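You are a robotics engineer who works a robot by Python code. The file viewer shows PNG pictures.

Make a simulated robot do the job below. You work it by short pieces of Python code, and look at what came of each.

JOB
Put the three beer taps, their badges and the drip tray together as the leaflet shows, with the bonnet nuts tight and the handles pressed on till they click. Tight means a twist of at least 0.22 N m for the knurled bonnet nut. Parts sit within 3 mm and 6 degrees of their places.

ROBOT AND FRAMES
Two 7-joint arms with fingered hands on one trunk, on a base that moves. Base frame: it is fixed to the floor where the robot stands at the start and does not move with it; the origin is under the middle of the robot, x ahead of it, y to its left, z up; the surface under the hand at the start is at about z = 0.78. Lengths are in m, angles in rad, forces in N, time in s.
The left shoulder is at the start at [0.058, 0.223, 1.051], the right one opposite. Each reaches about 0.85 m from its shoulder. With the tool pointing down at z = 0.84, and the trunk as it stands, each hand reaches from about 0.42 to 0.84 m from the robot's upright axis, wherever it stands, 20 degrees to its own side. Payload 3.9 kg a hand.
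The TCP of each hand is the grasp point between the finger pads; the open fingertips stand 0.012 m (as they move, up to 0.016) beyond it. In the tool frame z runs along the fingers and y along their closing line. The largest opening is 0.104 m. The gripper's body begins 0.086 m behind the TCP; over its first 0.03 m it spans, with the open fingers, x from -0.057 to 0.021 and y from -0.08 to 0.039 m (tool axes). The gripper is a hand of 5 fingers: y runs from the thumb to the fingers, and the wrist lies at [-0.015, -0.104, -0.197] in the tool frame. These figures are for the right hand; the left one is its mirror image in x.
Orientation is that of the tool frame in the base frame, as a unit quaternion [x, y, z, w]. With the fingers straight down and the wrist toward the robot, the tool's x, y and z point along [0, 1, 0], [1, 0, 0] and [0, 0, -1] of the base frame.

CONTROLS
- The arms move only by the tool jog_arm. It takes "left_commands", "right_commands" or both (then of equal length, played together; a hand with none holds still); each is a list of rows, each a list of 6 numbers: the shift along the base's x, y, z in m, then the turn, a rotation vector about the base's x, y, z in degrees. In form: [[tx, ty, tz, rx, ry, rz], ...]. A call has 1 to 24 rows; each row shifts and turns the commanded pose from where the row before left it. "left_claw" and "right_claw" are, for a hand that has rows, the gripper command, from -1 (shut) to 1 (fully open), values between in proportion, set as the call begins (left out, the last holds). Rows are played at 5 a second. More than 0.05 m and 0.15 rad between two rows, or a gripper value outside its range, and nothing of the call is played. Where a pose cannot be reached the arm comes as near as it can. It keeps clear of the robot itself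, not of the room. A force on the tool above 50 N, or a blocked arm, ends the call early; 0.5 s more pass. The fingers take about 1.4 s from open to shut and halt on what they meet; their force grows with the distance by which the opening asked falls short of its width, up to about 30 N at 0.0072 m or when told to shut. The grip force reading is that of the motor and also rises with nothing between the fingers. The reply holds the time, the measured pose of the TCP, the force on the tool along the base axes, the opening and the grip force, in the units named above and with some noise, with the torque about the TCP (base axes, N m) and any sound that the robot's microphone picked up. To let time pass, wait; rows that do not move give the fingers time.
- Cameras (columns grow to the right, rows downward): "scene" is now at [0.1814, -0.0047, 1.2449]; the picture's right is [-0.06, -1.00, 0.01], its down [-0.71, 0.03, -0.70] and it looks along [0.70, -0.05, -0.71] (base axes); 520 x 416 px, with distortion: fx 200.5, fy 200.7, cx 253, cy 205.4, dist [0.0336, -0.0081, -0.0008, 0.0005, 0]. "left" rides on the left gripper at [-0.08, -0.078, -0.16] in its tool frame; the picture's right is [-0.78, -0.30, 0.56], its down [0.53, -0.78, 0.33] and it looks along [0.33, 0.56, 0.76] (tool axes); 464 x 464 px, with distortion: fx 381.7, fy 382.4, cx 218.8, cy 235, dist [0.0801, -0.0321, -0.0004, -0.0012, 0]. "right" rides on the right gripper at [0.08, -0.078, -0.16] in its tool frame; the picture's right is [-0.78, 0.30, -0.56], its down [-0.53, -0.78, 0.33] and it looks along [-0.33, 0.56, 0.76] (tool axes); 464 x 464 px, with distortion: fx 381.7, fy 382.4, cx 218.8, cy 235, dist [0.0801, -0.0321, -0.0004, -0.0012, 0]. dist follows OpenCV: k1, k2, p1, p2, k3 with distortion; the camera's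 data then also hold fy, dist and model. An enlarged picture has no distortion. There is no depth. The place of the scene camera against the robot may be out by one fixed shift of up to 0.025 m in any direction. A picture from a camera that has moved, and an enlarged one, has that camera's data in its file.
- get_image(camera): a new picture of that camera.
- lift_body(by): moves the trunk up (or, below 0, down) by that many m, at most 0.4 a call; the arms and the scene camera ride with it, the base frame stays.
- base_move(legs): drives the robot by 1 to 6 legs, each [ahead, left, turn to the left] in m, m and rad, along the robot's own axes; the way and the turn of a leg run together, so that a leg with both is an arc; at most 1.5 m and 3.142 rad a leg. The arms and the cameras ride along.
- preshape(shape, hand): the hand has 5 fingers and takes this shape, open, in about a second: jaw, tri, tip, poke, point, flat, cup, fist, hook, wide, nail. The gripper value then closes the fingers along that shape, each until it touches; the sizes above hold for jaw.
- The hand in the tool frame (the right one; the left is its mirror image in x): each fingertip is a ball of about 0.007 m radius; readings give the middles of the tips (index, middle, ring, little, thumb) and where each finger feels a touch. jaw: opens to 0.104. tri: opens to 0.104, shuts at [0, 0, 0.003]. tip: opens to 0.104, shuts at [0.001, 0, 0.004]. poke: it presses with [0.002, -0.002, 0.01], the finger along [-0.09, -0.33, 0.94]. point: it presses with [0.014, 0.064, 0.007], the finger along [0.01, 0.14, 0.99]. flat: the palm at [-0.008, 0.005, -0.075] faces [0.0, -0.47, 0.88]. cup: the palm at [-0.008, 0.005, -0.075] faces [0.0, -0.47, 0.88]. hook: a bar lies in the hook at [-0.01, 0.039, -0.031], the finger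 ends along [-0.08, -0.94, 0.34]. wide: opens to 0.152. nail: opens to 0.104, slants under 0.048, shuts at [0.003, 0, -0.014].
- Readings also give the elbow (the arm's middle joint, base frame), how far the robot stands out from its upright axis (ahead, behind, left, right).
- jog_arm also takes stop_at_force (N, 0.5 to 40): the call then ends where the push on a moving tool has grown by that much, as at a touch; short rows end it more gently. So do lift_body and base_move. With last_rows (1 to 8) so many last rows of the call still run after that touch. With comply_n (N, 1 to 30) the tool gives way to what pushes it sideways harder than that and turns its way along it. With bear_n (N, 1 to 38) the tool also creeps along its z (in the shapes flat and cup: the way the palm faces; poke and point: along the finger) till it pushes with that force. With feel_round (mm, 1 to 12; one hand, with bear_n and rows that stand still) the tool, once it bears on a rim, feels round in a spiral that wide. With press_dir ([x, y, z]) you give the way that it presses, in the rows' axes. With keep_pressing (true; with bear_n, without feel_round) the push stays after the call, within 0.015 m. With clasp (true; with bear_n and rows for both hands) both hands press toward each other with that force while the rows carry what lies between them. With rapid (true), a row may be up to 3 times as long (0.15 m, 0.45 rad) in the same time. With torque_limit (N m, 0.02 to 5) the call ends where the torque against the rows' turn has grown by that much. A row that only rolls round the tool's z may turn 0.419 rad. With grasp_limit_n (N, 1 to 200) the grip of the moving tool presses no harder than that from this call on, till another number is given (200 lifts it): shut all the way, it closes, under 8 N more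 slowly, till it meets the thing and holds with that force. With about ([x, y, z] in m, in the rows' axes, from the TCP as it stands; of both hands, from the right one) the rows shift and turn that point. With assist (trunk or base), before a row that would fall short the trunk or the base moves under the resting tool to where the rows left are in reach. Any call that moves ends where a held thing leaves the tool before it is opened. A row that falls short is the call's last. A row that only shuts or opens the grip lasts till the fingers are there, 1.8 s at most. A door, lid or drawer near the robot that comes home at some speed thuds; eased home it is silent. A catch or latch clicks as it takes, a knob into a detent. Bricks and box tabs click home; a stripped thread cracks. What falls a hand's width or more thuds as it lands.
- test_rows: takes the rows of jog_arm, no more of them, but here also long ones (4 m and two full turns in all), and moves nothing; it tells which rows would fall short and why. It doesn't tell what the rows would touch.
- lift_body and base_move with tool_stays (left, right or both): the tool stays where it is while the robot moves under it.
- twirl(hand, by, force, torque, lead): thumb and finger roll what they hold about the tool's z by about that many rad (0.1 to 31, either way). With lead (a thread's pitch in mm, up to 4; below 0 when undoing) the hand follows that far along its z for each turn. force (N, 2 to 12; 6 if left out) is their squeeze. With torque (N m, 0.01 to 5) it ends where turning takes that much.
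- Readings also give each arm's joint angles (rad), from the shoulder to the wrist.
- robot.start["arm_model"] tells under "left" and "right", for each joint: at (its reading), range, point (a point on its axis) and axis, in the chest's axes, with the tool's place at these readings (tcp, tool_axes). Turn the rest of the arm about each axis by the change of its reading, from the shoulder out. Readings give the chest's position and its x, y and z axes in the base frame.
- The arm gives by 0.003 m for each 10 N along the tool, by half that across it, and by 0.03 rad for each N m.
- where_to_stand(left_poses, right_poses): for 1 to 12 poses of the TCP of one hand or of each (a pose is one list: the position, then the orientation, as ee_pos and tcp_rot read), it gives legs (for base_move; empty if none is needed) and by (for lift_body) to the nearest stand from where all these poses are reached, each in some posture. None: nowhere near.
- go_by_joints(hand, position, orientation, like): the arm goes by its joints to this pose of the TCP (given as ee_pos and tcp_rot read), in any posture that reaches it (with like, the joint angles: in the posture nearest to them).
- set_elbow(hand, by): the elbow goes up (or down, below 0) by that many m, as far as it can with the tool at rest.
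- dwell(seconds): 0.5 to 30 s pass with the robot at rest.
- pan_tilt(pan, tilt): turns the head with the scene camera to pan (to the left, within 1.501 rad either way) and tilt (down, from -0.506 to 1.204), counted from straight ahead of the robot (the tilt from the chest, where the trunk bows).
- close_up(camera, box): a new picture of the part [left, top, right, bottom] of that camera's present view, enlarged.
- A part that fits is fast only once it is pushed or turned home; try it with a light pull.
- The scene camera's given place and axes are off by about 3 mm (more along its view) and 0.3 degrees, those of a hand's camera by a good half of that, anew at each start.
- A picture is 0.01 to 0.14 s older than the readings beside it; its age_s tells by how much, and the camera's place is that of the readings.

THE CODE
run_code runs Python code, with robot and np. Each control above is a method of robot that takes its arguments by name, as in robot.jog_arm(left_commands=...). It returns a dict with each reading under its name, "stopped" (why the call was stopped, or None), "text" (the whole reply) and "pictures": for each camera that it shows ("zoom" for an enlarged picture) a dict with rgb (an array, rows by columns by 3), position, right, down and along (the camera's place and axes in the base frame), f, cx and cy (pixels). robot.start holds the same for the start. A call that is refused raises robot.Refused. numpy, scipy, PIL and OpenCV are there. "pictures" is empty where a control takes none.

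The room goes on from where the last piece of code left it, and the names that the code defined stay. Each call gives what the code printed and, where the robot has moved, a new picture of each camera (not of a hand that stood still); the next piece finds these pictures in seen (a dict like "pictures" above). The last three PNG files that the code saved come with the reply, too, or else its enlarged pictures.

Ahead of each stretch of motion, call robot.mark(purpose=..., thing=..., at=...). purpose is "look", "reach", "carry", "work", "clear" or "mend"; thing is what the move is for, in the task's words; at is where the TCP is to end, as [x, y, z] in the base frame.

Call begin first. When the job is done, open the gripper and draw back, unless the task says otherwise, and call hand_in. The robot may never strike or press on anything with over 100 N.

Request:
begin()

```text
The code runs in /workdir/runs/start0.
clock: 0.0
left_ee_pos: [0.3895, 0.3207, 1.1558]
left_tcp_rot: [0.707, 0.707, -0.001, 0.0]
left_ft_force: [0.3, 0.7, -0.1]
left_torque: [0.01, -0.05, 0.02]
left_gripper_width: 0.1038
left_gripper_force: 0.1
left_shape: jaw
left_fingertips: [[-0.0065, 0.0586, 0.0035], [0.0108, 0.0592, 0.0034], [0.0279, 0.0602, 0.0002], [0.0438, 0.0568, -0.0195], [0.0008, -0.0594, 0.0018]]
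left_joint angles: [2.161, 1.122, -0.935, 1.916, 1.628, -2.011, 0.777]
left_elbow: [0.1942, 0.5093, 1.1232]
right_ee_pos: [0.4756, -0.0832, 1.0926]
right_tcp_rot: [0.707, 0.707, -0.002, 0.0]
right_ft_force: [0.1, -0.2, 0.2]
right_torque: [-0.04, 0.04, 0.01]
right_gripper_width: 0.1037
right_gripper_force: 0.0
right_shape: jaw
right_fingertips: [[0.006, 0.0582, 0.0029], [-0.0108, 0.059, 0.0038], [-0.0282, 0.0587, 0.0002], [-0.0426, 0.0573, -0.0191], [-0.0002, -0.0589, 0.0023]]
right_joint angles: [1.95, 0.457, -1.005, 1.847, -1.878, 2.004, -1.932]
right_elbow: [0.3499, -0.3503, 1.1234]
trunk travel left (down, up): [-0.175, 0.216]
robot x, y, heading: [-0.002, 0.0038, 0.001]
stands out: [0.552, 0.424, 0.589, 0.425]
chest position: [0.0204, 0.0018, 1.0565]
chest axes: [[0.9858, -0.0002, -0.1681], [0.0, 1.0, -0.0011], [0.1681, 0.0011, 0.9858]]
head pan, tilt: [-0.056, 0.628]
at 0 s; pictures: scene, right, left
```

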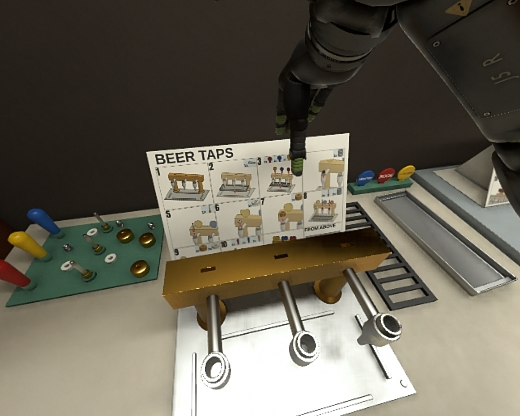

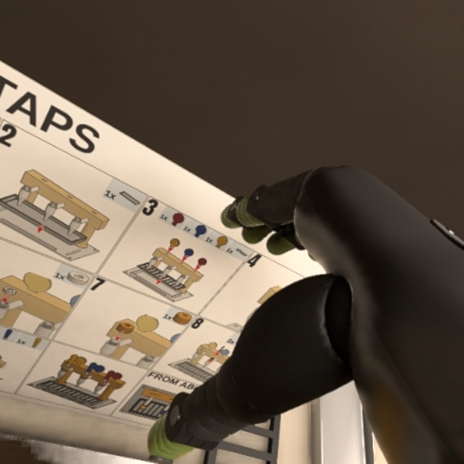

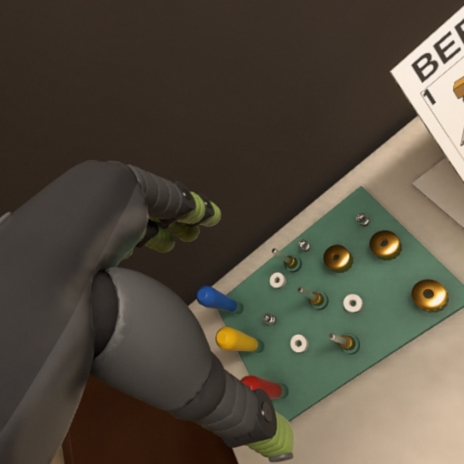

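```python
print(robot.start.keys())
print({k:(v if k!='rgb' else v.shape) for k,v in robot.start['pictures']['scene'].items()})
r=robot.close_up(camera='scene',box=[140,125,360,265])
print(r['text'])
print({k:(v if k!='rgb' else v.shape) for k,v in r['pictures']['zoom'].items()})
print(robot.start['arm_model'])
```

```text
dict_keys(['stopped', 'text', 'clock', 'left_ee_pos', 'left_tcp_rot', 'left_ft_force', 'left_torque', 'left_gripper_width', 'left_gripper_force', 'left_shape', 'left_fingertips', 'left_joint angles', 'left_elbow', 'right_ee_pos', 'right_tcp_rot', 'right_ft_force', 'right_torque', 'right_gripper_width', 'right_gripper_force', 'right_shape', 'right_fingertips', 'right_joint angles', 'right_elbow', 'trunk travel left (down, up)', 'robot x, y, heading', 'stands out', 'chest position', 'chest axes', 'head pan, tilt', 'pictures', 'arm_model'])
{'position': array([ 0.1814, -0.0047,  1.2449]), 'right': array([-0.055 , -0.9984,  0.0105]), 'down': array([-0.7142,  0.032 , -0.6992]), 'along': array([ 0.6977, -0.046 , -0.7149]), 'f': 200.5, 'cx': 253.0, 'cy': 205.4, 'fy': 200.7, 'dist': array([ 0.0336, -0.0081, -0.0008,  0.0005,  0.    ]), 'model': 'radial', 'age_s': 0.039, 'rgb': (416, 520, 3)}
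2.39 times; it has an f, cx and cy of its own
{'position': array([ 0.1814, -0.0047,  1.2449]), 'right': array([-0.055 , -0.9984,  0.0105]), 'down': array([-0.7142,  0.032 , -0.6992]), 'along': array([ 0.6977, -0.046 , -0.7149]), 'f': 478.3, 'cx': 267.1, 'cy': 232.9, 'age_s': 0.039, 'rgb': (417, 520, 3)}
{'left': {'at': [2.16072, 1.12277, -0.9348, 1.91707, 1.62839, -2.01114, 0.77667], 'range': [[-1.15192, 2.96706], [-0.40143, 2.56563], [-2.56563, 2.56563], [0.03491, 2.51327], [-2.86234, 2.86234], [-2.00713, 2.00713], [-3.00197, 3.00197]], 'point': [[0.0382, 0.1524, 0.0006], [0.0382, 0.2219, 0.0007], [0.0736, 0.3104, 0.0245], [0.1614, 0.5101, 0.0981], [0.1829, 0.4633, 0.1824], [0.2102, 0.3328, 0.339], [0.2502, 0.3328, 0.3012]], 'axis': [[0.0002, -1.0, -0.0011], [-0.5576, -0.001, 0.8301], [-0.3595, -0.9011, -0.2426], [0.893, -0.2567, -0.3697], [-0.1328, 0.6345, -0.7614], [-0.4807, -0.713, -0.5104], [-0.7275, -0.0006, 0.6861]], 'slides': [False, False, False, False, False, False, False], 'tcp': [0.3463, 0.3179, 0.1621], 'tool_axes': [[-0.0002, 1.0, 0.0006], [0.9858, 0.0001, 0.1681], [0.1681, 0.0007, -0.9858]]}, 'right': {'at': [1.94936, 0.45658, -1.00514, 1.84656, -1.87728, 2.00381, -1.93156], 'range': [[-1.15192, 2.96706], [-0.40143, 2.56563], [-2.56563, 2.56563], [0.03491, 2.51327], [-2.86234, 2.86234], [-2.00713, 2.00713], [-3.00197, 3.00197]], 'point': [[0.0383, -0.1547, 0.0002], [0.0383, -0.2242, 0.0002], [0.1202, -0.2676, 0.0329], [0.3143, -0.3536, 0.1218], [0.3228, -0.2758, 0.1822], [0.3052, -0.1013, 0.2896], [0.3452, -0.1013, 0.2518]], 'axis': [[0.0002, -1.0, -0.0011], [0.371, 0.0011, -0.9286], [0.8336, -0.4411, 0.3325], [-0.5326, -0.482, 0.6958], [-0.0859, 0.8486, 0.522], [-0.6421, 0.3535, -0.6803], [0.7276, 0.0012, -0.686]], 'slides': [False, False, False, False, False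, False, False], 'tcp': [0.4413, -0.0861, 0.1127], 'tool_axes': [[-0.0005, 1.0, 0.0013], [0.9858, 0.0003, 0.1682], [0.1682, 0.0013, -0.9858]]}}
at 0 s; pictures: 002_zoom.png
```

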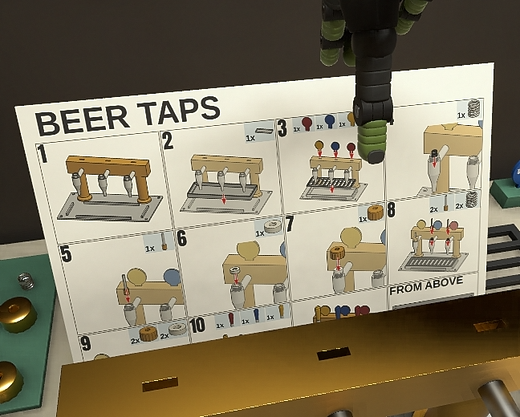

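```python
from PIL import Image
import cv2
def zoom(cam,box,name=None,scale=2):
    r=robot.close_up(camera=cam,box=[int(round(b)) for b in box])
    p=r['pictures']['zoom']
    if name:
        im=Image.fromarray(p['rgb'].astype(np.uint8))
        im=im.resize((im.width*scale,im.height*scale),Image.LANCZOS)
        im.save(name)
    return p
z1=zoom('scene',[150,155,260,230],'a.png')
z2=zoom('scene',[245,140,355,215],'b.png')
z3=zoom('scene',[160,195,270,270],'c.png')
```

```text
at 0 s; pictures: a.png, b.png, c.png
```

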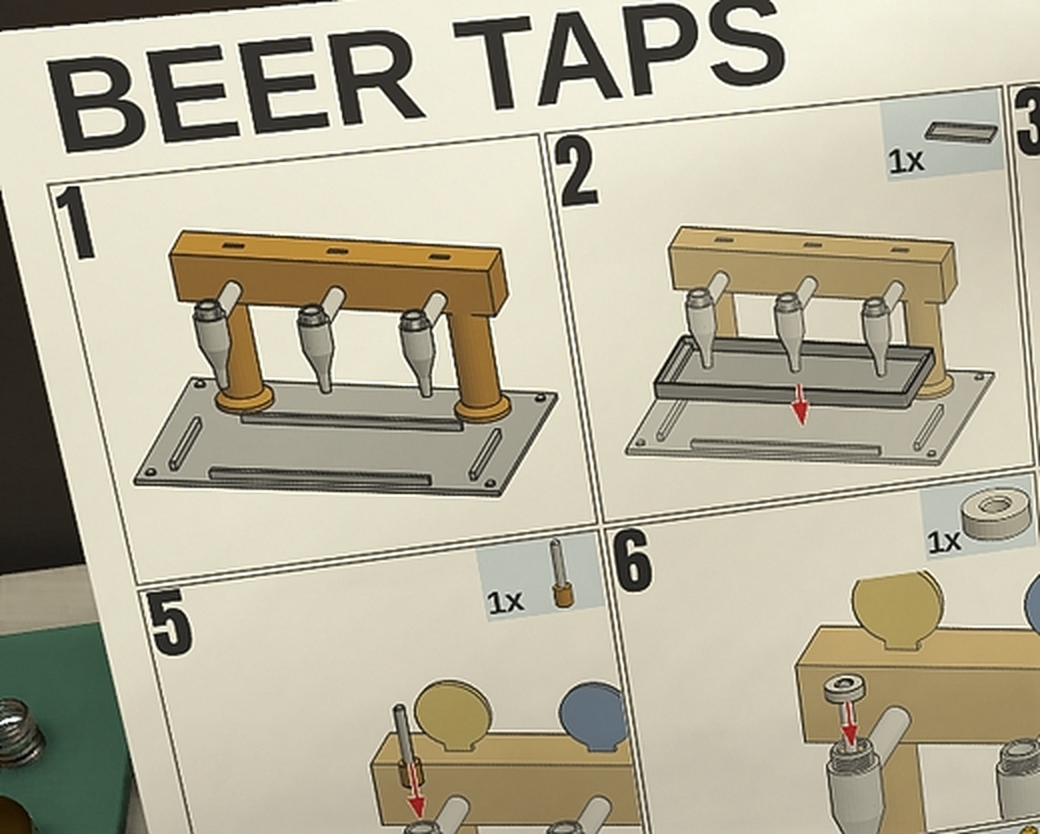

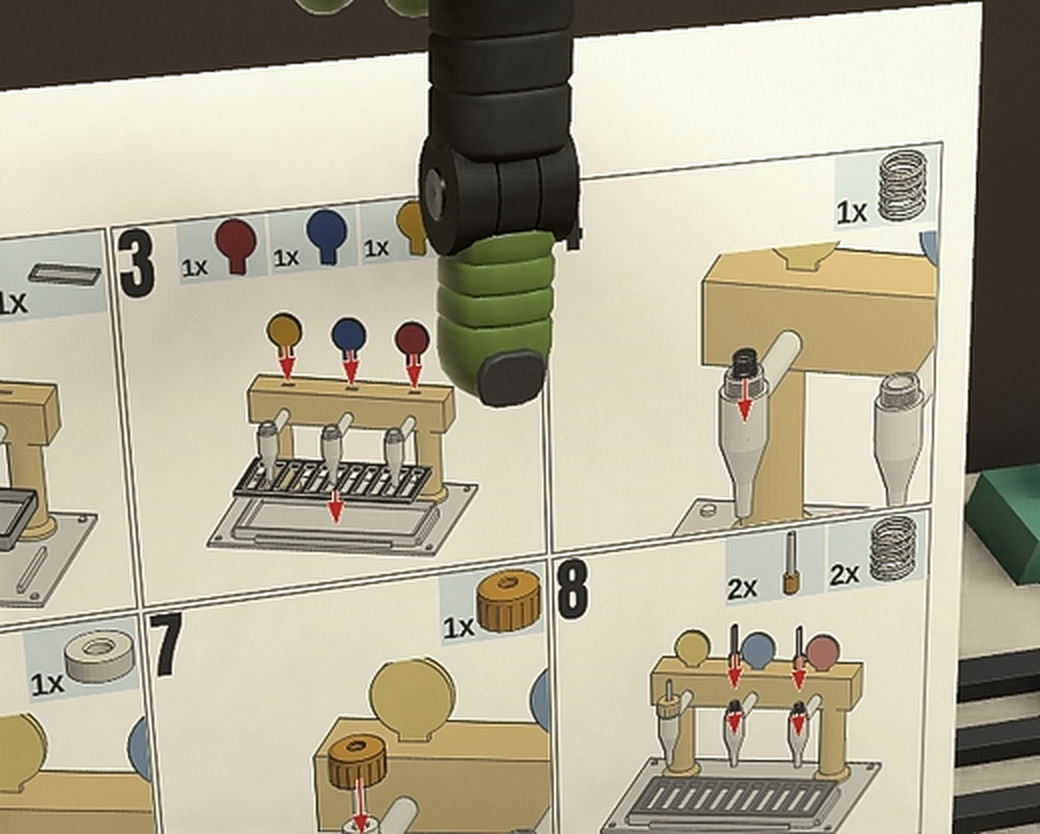

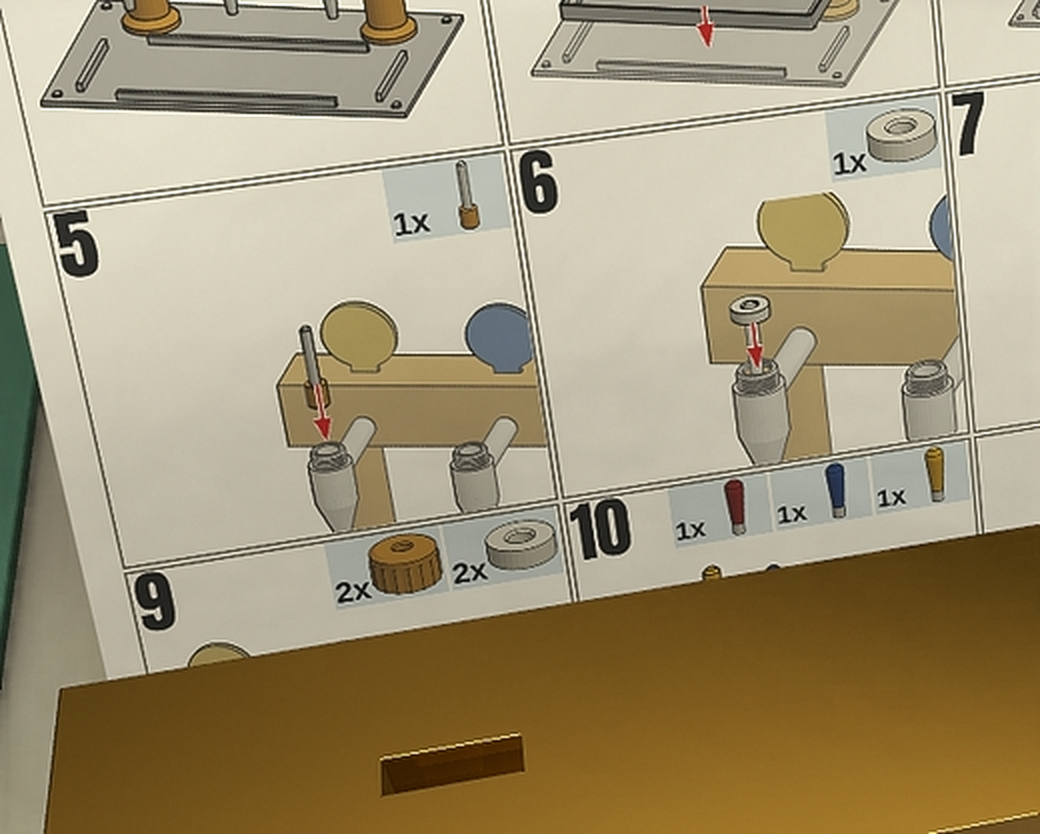

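```python
z1=zoom('right',[0,290,150,440],'a.png')
z2=zoom('right',[90,280,240,430],'b.png')
z3=zoom('right',[110,180,270,340],'c.png')
```

```text
at 0 s; pictures: a.png, b.png, c.png
```

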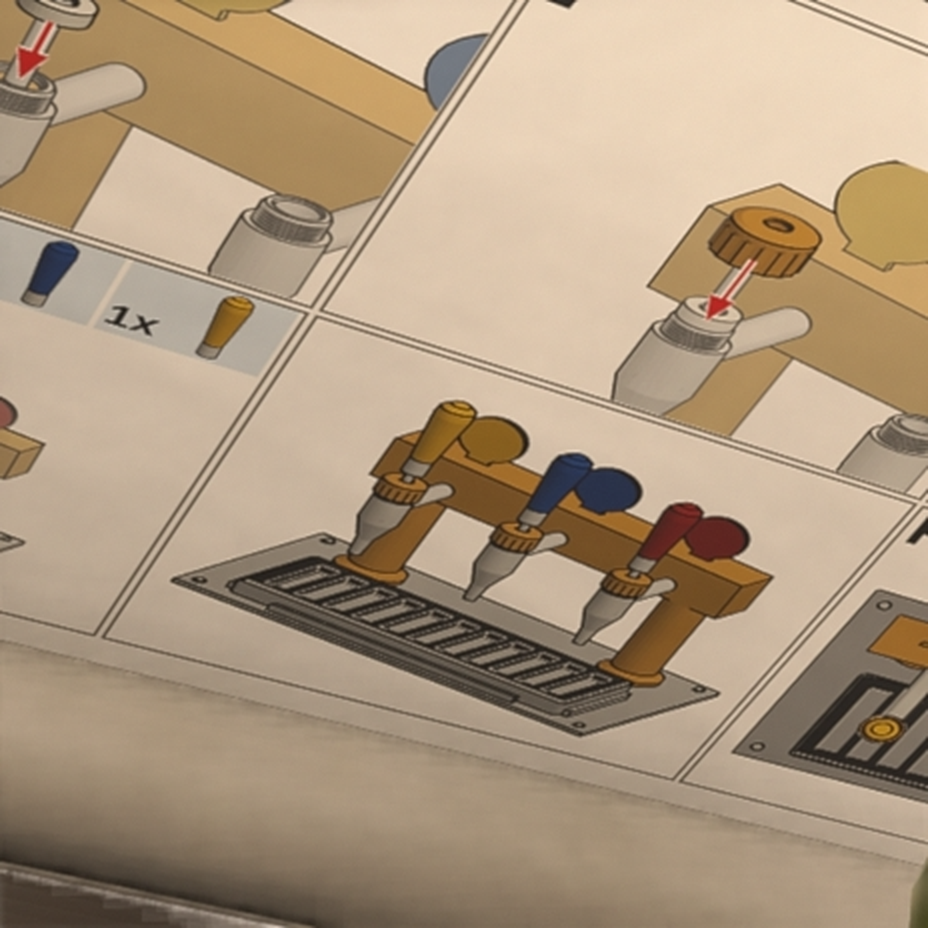

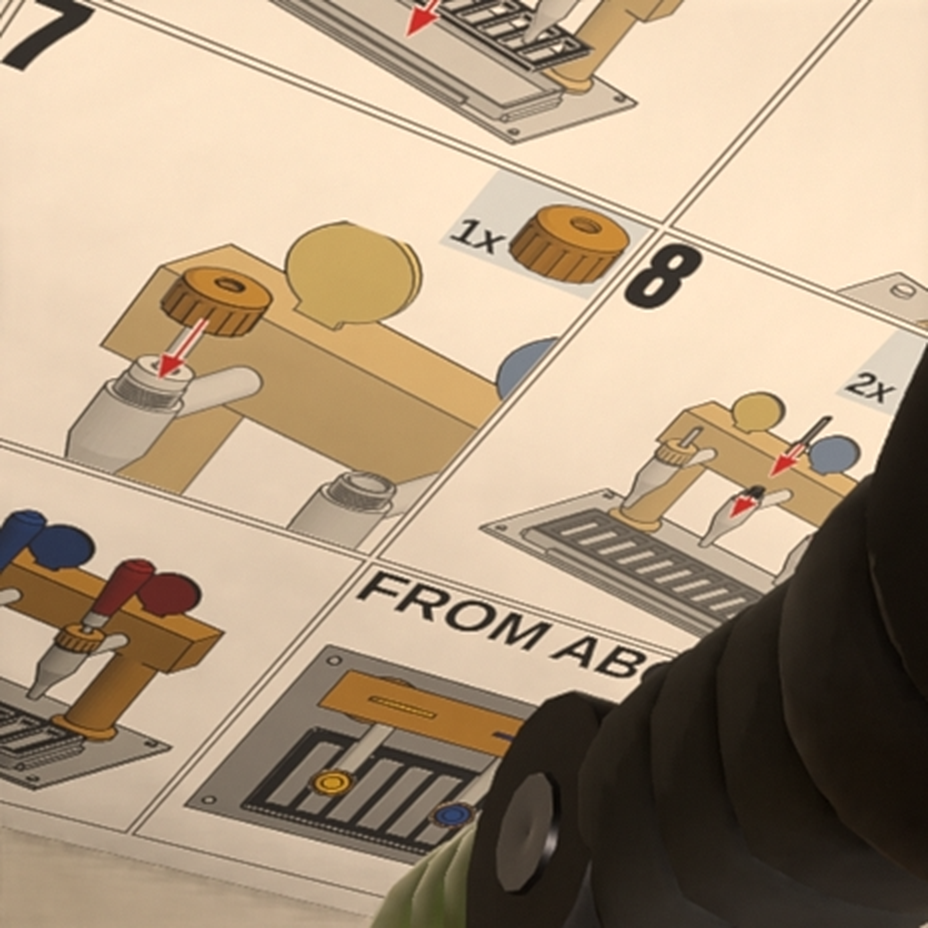

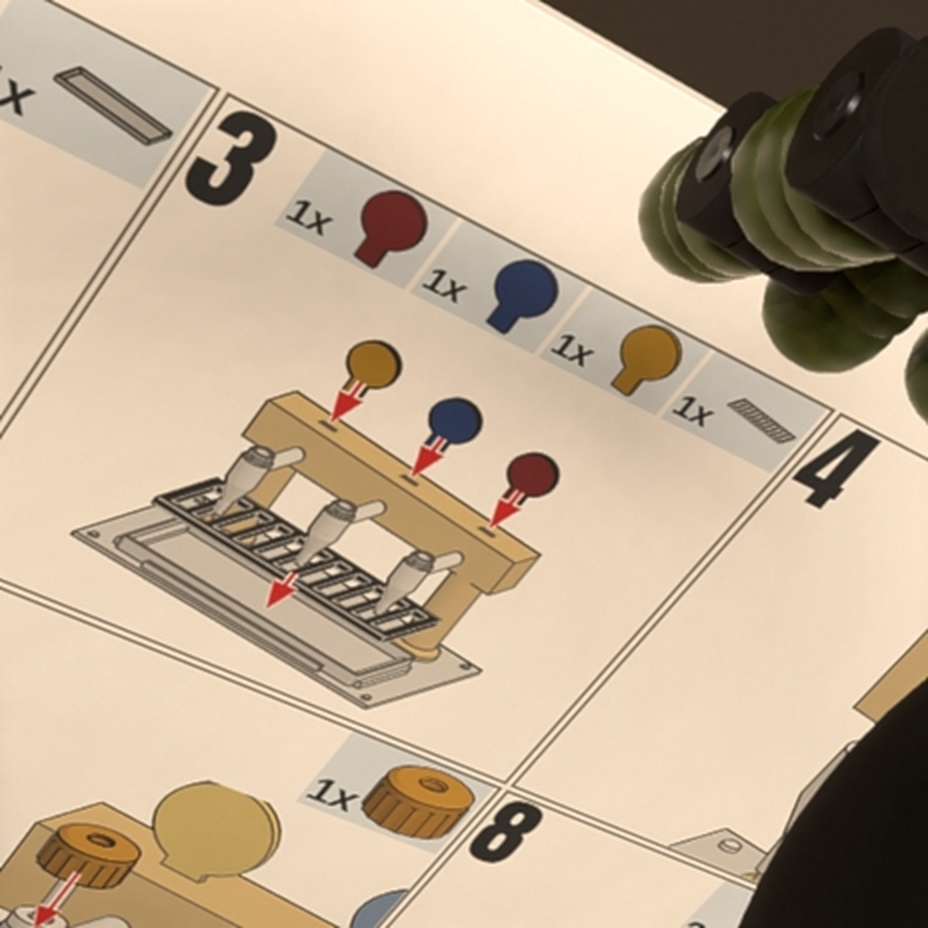

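```python
z1=zoom('scene',[0,190,180,320],'a.png')
z2=zoom('scene',[335,150,520,320],'b.png')
z3=zoom('scene',[150,220,430,416],'c.png')
```

```text
at 0 s; pictures: a.png, b.png, c.png
```

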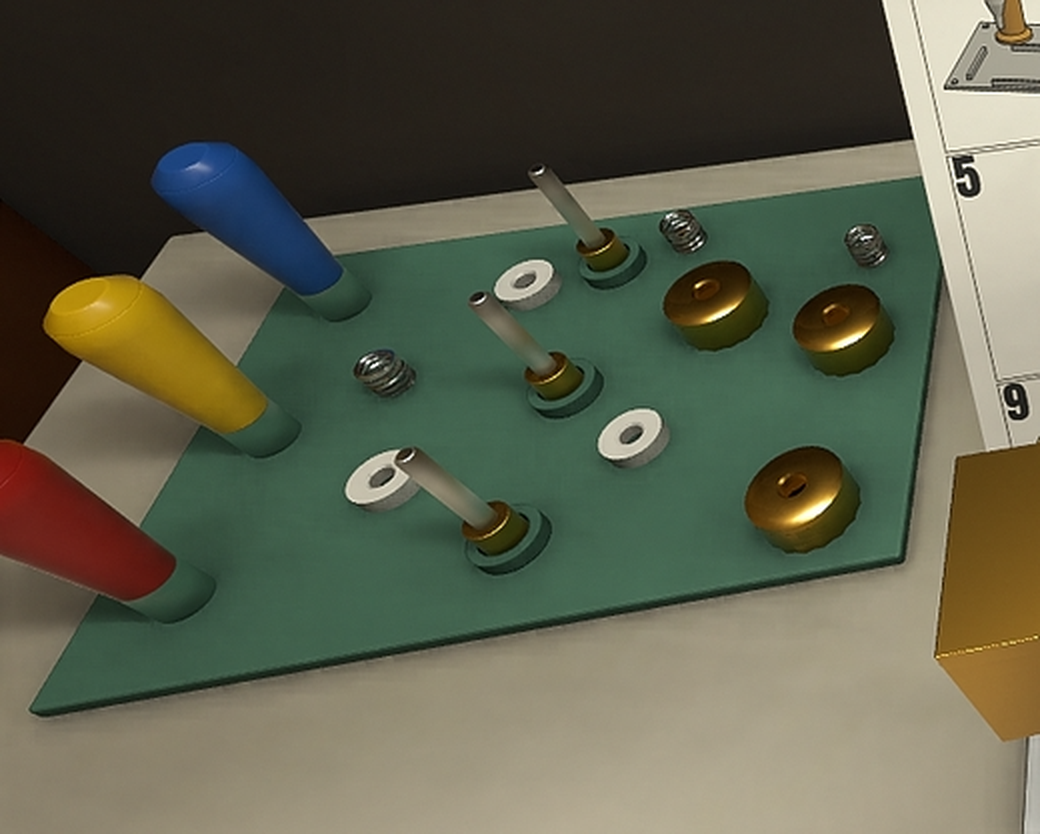

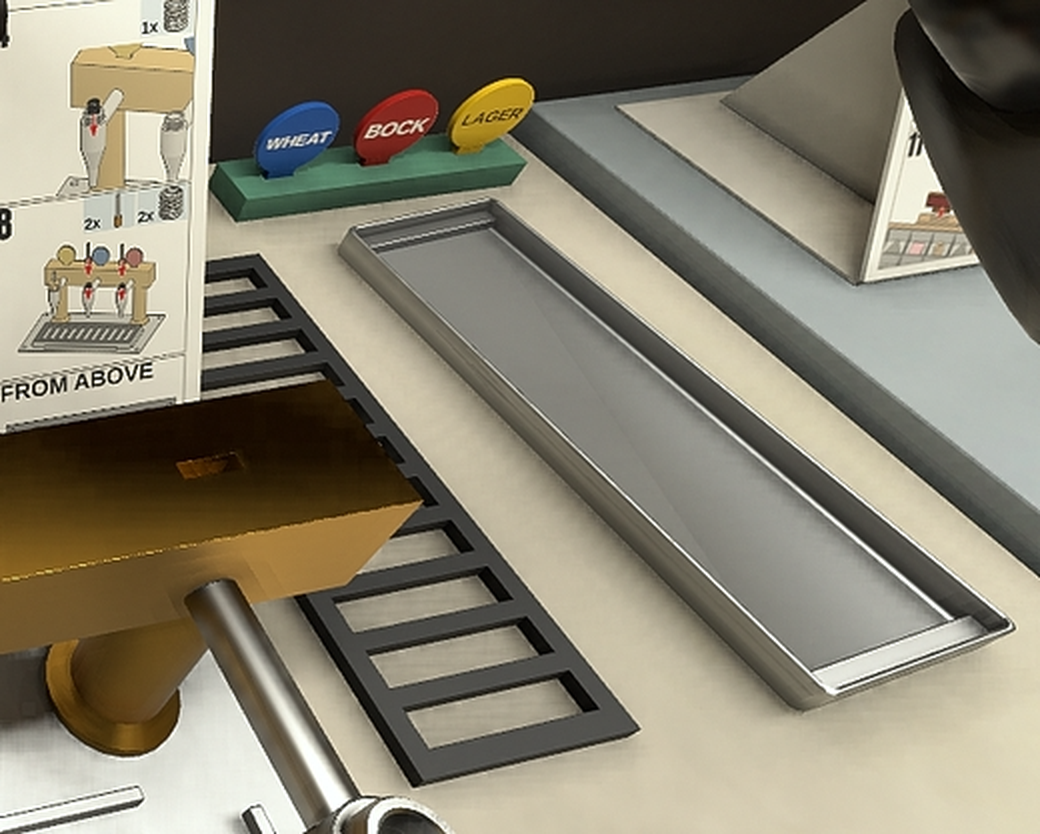

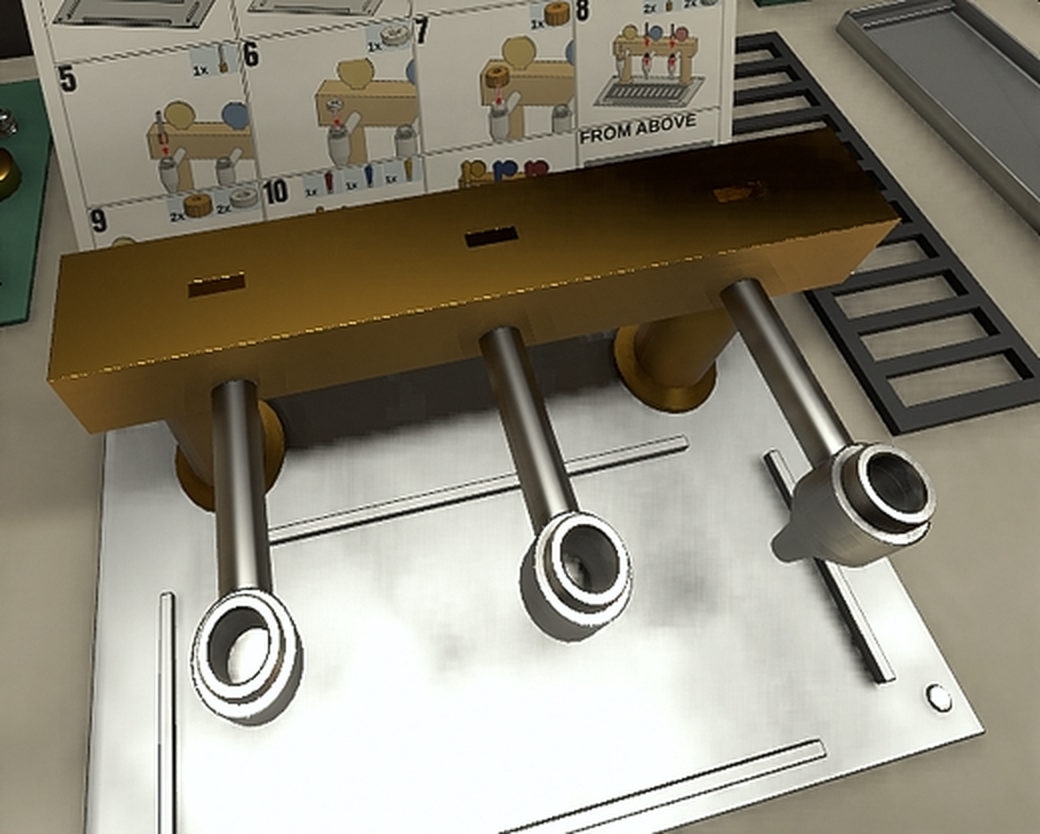

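```python
z1=zoom('left',[240,190,464,400],'a.png')
z2=zoom('left',[250,225,350,325],'b.png')
z3=zoom('left',[190,270,330,410],'c.png')
```

```text
at 0 s; pictures: a.png, b.png, c.png
```

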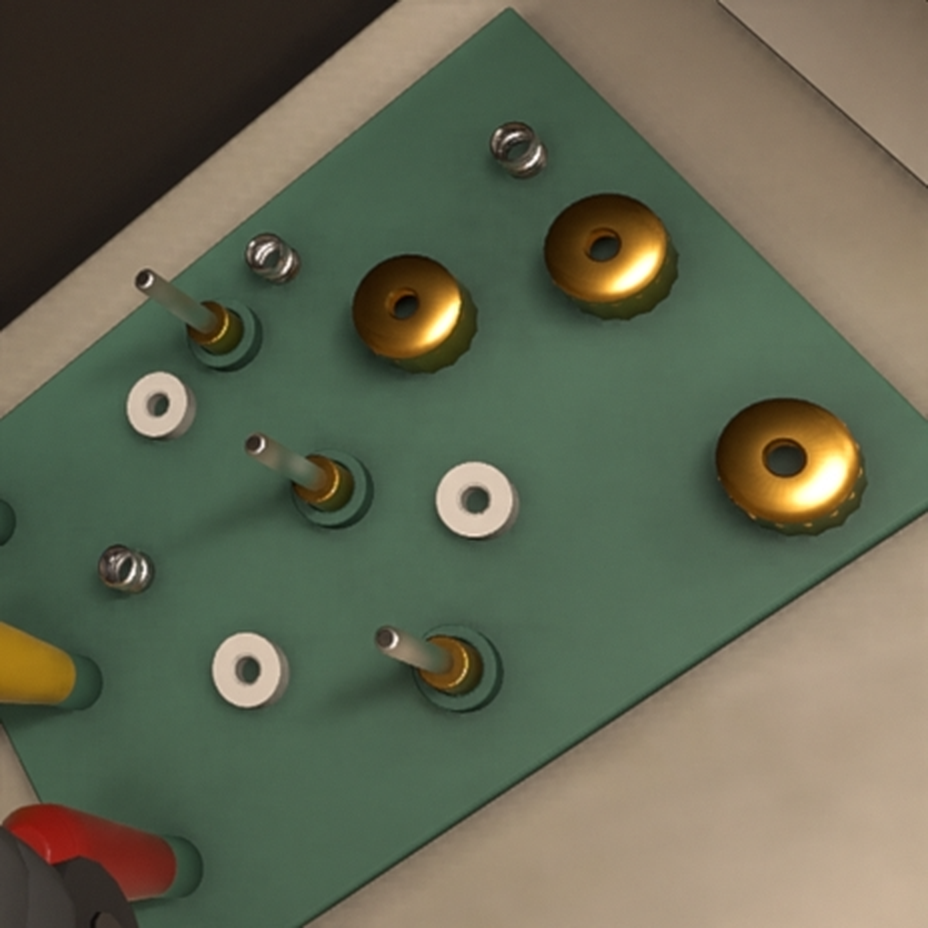

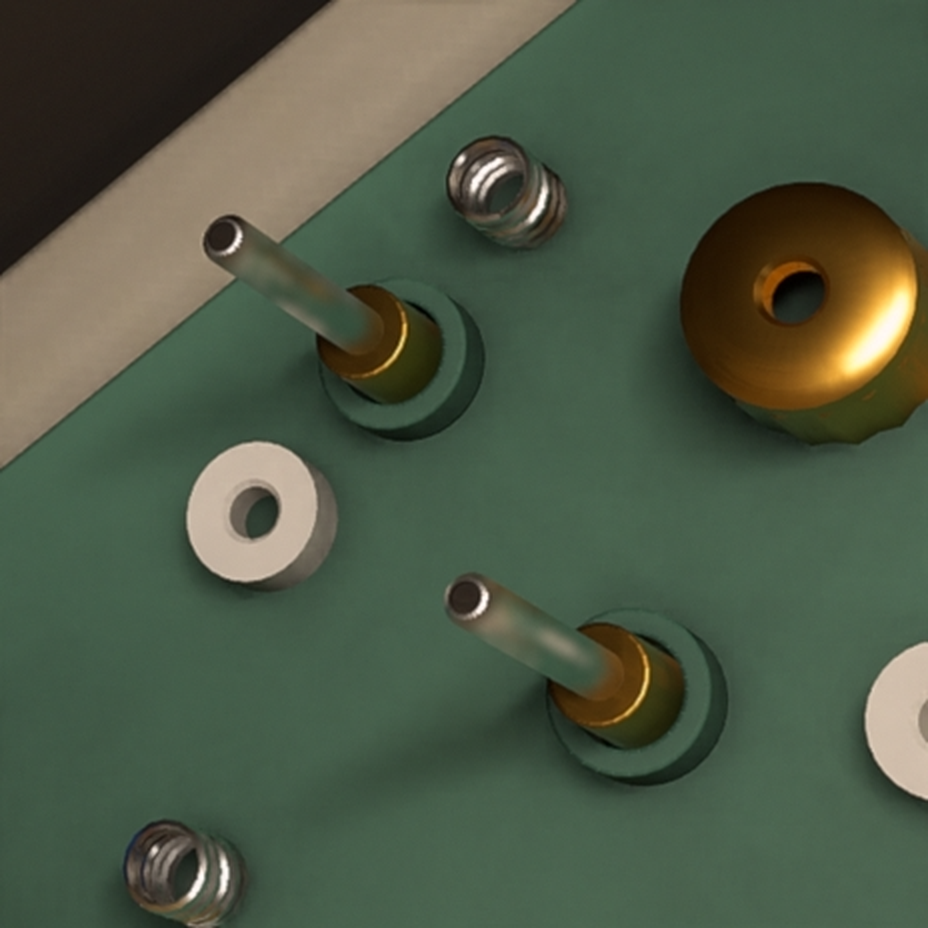

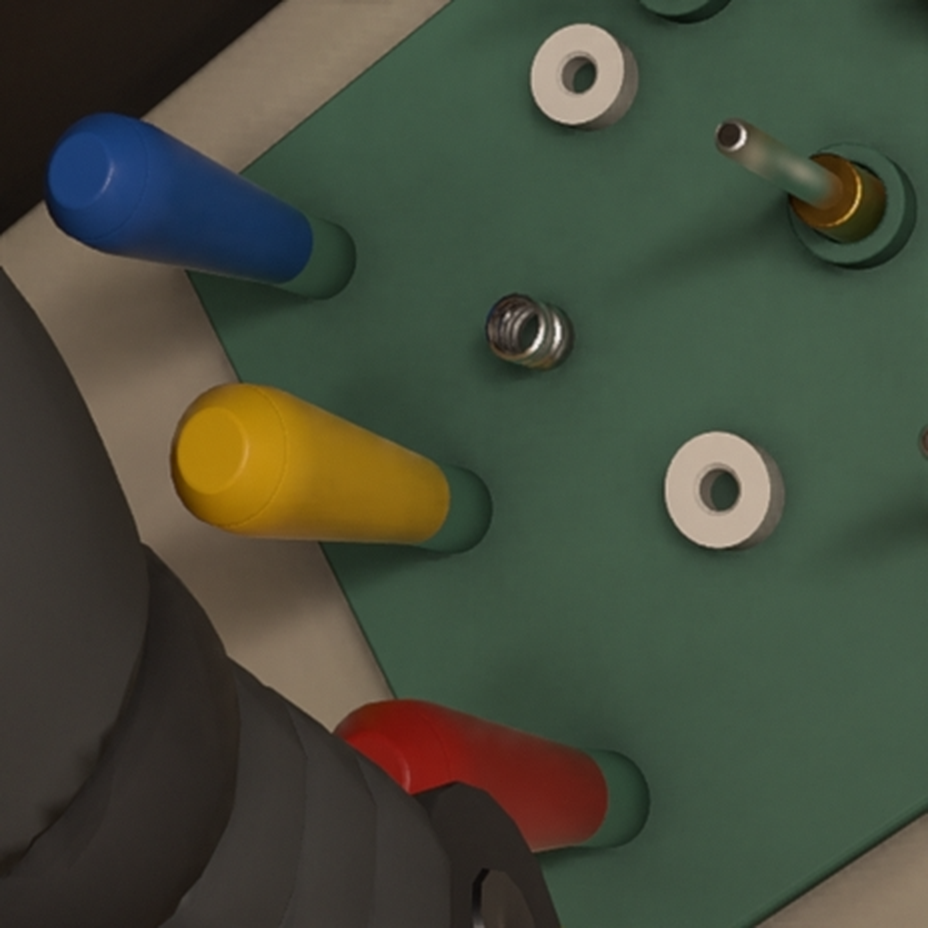

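```python
import time, pickle
from scipy.spatial.transform import Rotation as Rot
from scipy.optimize import least_squares
np.set_printoptions(precision=4,suppress=True,linewidth=160)
def Rcam(p):
    R=np.array([p['right'],p['down'],p['along']],float)
    U,S,Vt=np.linalg.svd(R); return U@Vt
def ray(p,u,v):
    fy=p.get('fy',p['f'])
    if 'dist' in p and p['dist'] is not None:
        K=np.array([[p['f'],0,p['cx']],[0,fy,p['cy']],[0,0,1.]])
        x,y=cv2.undistortPoints(np.array([[[u,v]]],float),K,np.array(p['dist'],float))[0,0]
    else:
        x=(u-p['cx'])/p['f']; y=(v-p['cy'])/fy
    d=Rcam(p).T@np.array([x,y,1.]); return np.array(p['position'],float),d/np.linalg.norm(d)
def proj(p,P):
    P=np.atleast_2d(np.array(P,float)); c=(P-np.array(p['position']))@Rcam(p).T
    x=c[:,0]/c[:,2]; y=c[:,1]/c[:,2]
    if 'dist' in p and p['dist'] is not None:
        k1,k2,p1,p2,k3=p['dist']; r2=x*x+y*y; q=1+k1*r2+k2*r2*r2+k3*r2**3
        x,y=x*q+2*p1*x*y+p2*(r2+2*x*x), y*q+p1*(r2+2*y*y)+2*p2*x*y
    return np.stack([p['f']*x+p['cx'],p.get('fy',p['f'])*y+p['cy']],1)
def onz(p,u,v,z):
    o,d=ray(p,u,v); return o+d*(z-o[2])/d[2]
def tri(rays):
    A=np.zeros((3,3));b=np.zeros(3)
    for o,d in rays:
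        M=np.eye(3)-np.outer(d,d);A+=M;b+=M@o
    P=np.linalg.solve(A,b)
    return P,[np.linalg.norm(np.cross(P-o,d)) for o,d in rays]
def show(p,name,scale=2,pts=None,lines=None,grid=0):
    im=cv2.resize(np.ascontiguousarray(p['rgb'].astype(np.uint8)),None,fx=scale,fy=scale,interpolation=cv2.INTER_CUBIC)
    if grid:
        for g in range(0,im.shape[1],grid):
            cv2.line(im,(g,0),(g,8),(255,0,255),1); cv2.putText(im,str(g),(g+2,18),0,0.35,(255,0,255),1)
        for g in range(0,im.shape[0],grid):
            cv2.line(im,(0,g),(8,g),(255,0,255),1); cv2.putText(im,str(g),(10,g+4),0,0.35,(255,0,255),1)
    if pts is not None:
        for q in proj(p,pts):
            c=tuple(int(round(((a+.5)*scale-.5)*16)) for a in q); cv2.circle(im,c,2*16,(255,0,0),-1,cv2.LINE_AA,4)
    if lines is not None:
        for L in lines:
            q=((proj(p,L)+.5)*scale-.5)*16
            cv2.polylines(im,[q.astype(np.int32)],False,(255,0,0),1,cv2.LINE_AA,4)
    Image.fromarray(im).save(name)
def s2(u,v,scale=2): return ((u+.5)/scale-.5,(v+.5)/scale-.5)
ZL=zoom('left',[240,190,464,400]); ZS=zoom('scene',[0,190,180,320])
print({k:v for k,v in ZL.items() if k!='rgb'})
pairs={'stemA':((145,278),(538,171)),'stemB':((255,443),(478,298)),'stemC':((386,637),(405,456)),
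'colA':((158,404),(525,280)),'colB':((474,499),(631,434)),'colC':((247,670),(381,477)),
'nutA':((402,302),(706,288)),'nutB':((602,244),(835,312)),'nutC':((784,457),(792,484)),
'matFR':((511,8),None)}
for k,(a,b) in pairs.items():
    if b is None: continue
    P,e=tri([ray(ZL,*s2(*a)),ray(ZS,*s2(*b))]); print(k,P,np.round(e,4))
S0=robot.start['pictures']['scene']
for h in ['left','right']:
    R=Rot.from_quat(robot.start[h+'_tcp_rot']); 
    T=R.apply(robot.start[h+'_fingertips'])+robot.start[h+'_ee_pos']
    print(h,T,proj(S0,T))
zz=zoom('scene',[265,80,345,180])
R=Rot.from_quat(robot.start['right_tcp_rot']); T=R.apply(robot.start['right_fingertips'])+robot.start['right_ee_pos']
show(zz,'a.png',2,pts=T)
```

```text
{'position': array([0.3127, 0.2404, 1.3179]), 'right': array([-0.297 , -0.7762, -0.5562]), 'down': array([-0.7769,  0.535 , -0.3318]), 'along': array([ 0.5552,  0.3336, -0.7619]), 'f': 811.5, 'cx': -44.7, 'cy': 106.7, 'age_s': 0.028}
stemA [0.5647 0.376  0.8529] [0.0098 0.0098]
stemB [0.4962 0.3671 0.8517] [0.0094 0.0094]
stemC [0.427 0.358 0.85 ] [0.0094 0.0094]
colA [0.5536 0.4097 0.79  ] [0.0092 0.0092]
colB [0.4693 0.3269 0.7887] [0.0089 0.0089]
colC [0.4552 0.421  0.7867] [0.009 0.009]
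nutA [0.5328 0.3133 0.8055] [0.0089 0.0089]
nutB [0.5153 0.251  0.8068] [0.0085 0.0085]
nutC [0.4336 0.2426 0.8049] [0.0087 0.0087]
left [[0.4481 0.3142 1.1522]
 [0.4487 0.3315 1.1523]
 [0.4497 0.3486 1.1555]
 [0.4463 0.3645 1.1752]
 [0.3301 0.3215 1.1541]] [[ -38.1764  104.203 ]
 [ -53.5248  104.1412]
 [ -70.9173  101.2102]
 [-106.7642   84.0696]
 [-171.654   163.6147]]
right [[ 0.5338 -0.0772  1.0895]
 [ 0.5346 -0.094   1.0887]
 [ 0.5343 -0.1114  1.0923]
 [ 0.533  -0.1257  1.1117]
 [ 0.4167 -0.0834  1.0905]] [[281.7974 123.8506]
 [290.9812 123.9615]
 [301.0052 121.7949]
 [311.6311 110.5433]
 [299.3298 160.0423]]
at 0 s; pictures: a.png
```

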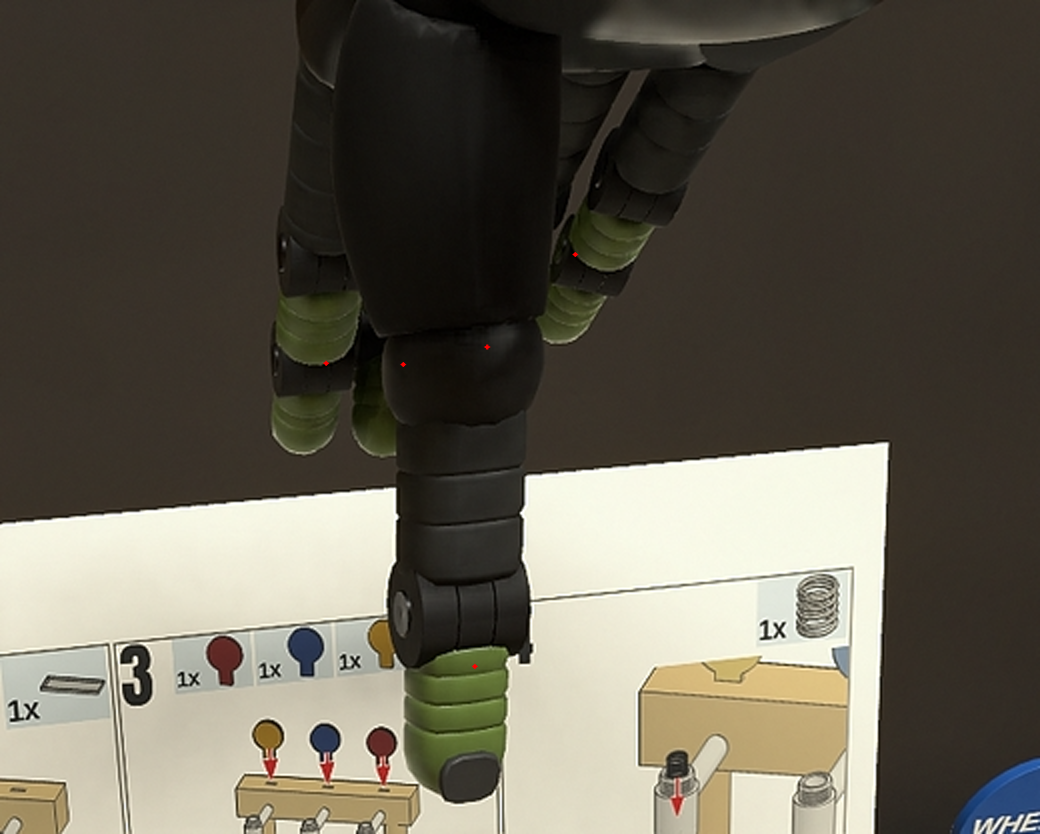

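```python
ZF=zz
ZR=zoom('right',[0,110,300,440]); ZS2=zoom('scene',[140,125,360,265])
show(ZR,'a.png',2,grid=50); show(ZS2,'b.png',2,grid=50)
ZL2=zoom('left',[380,0,464,130]); show(ZL2,'c.png',2,grid=50)
```

```text
at 0 s; pictures: a.png, b.png, c.png
```

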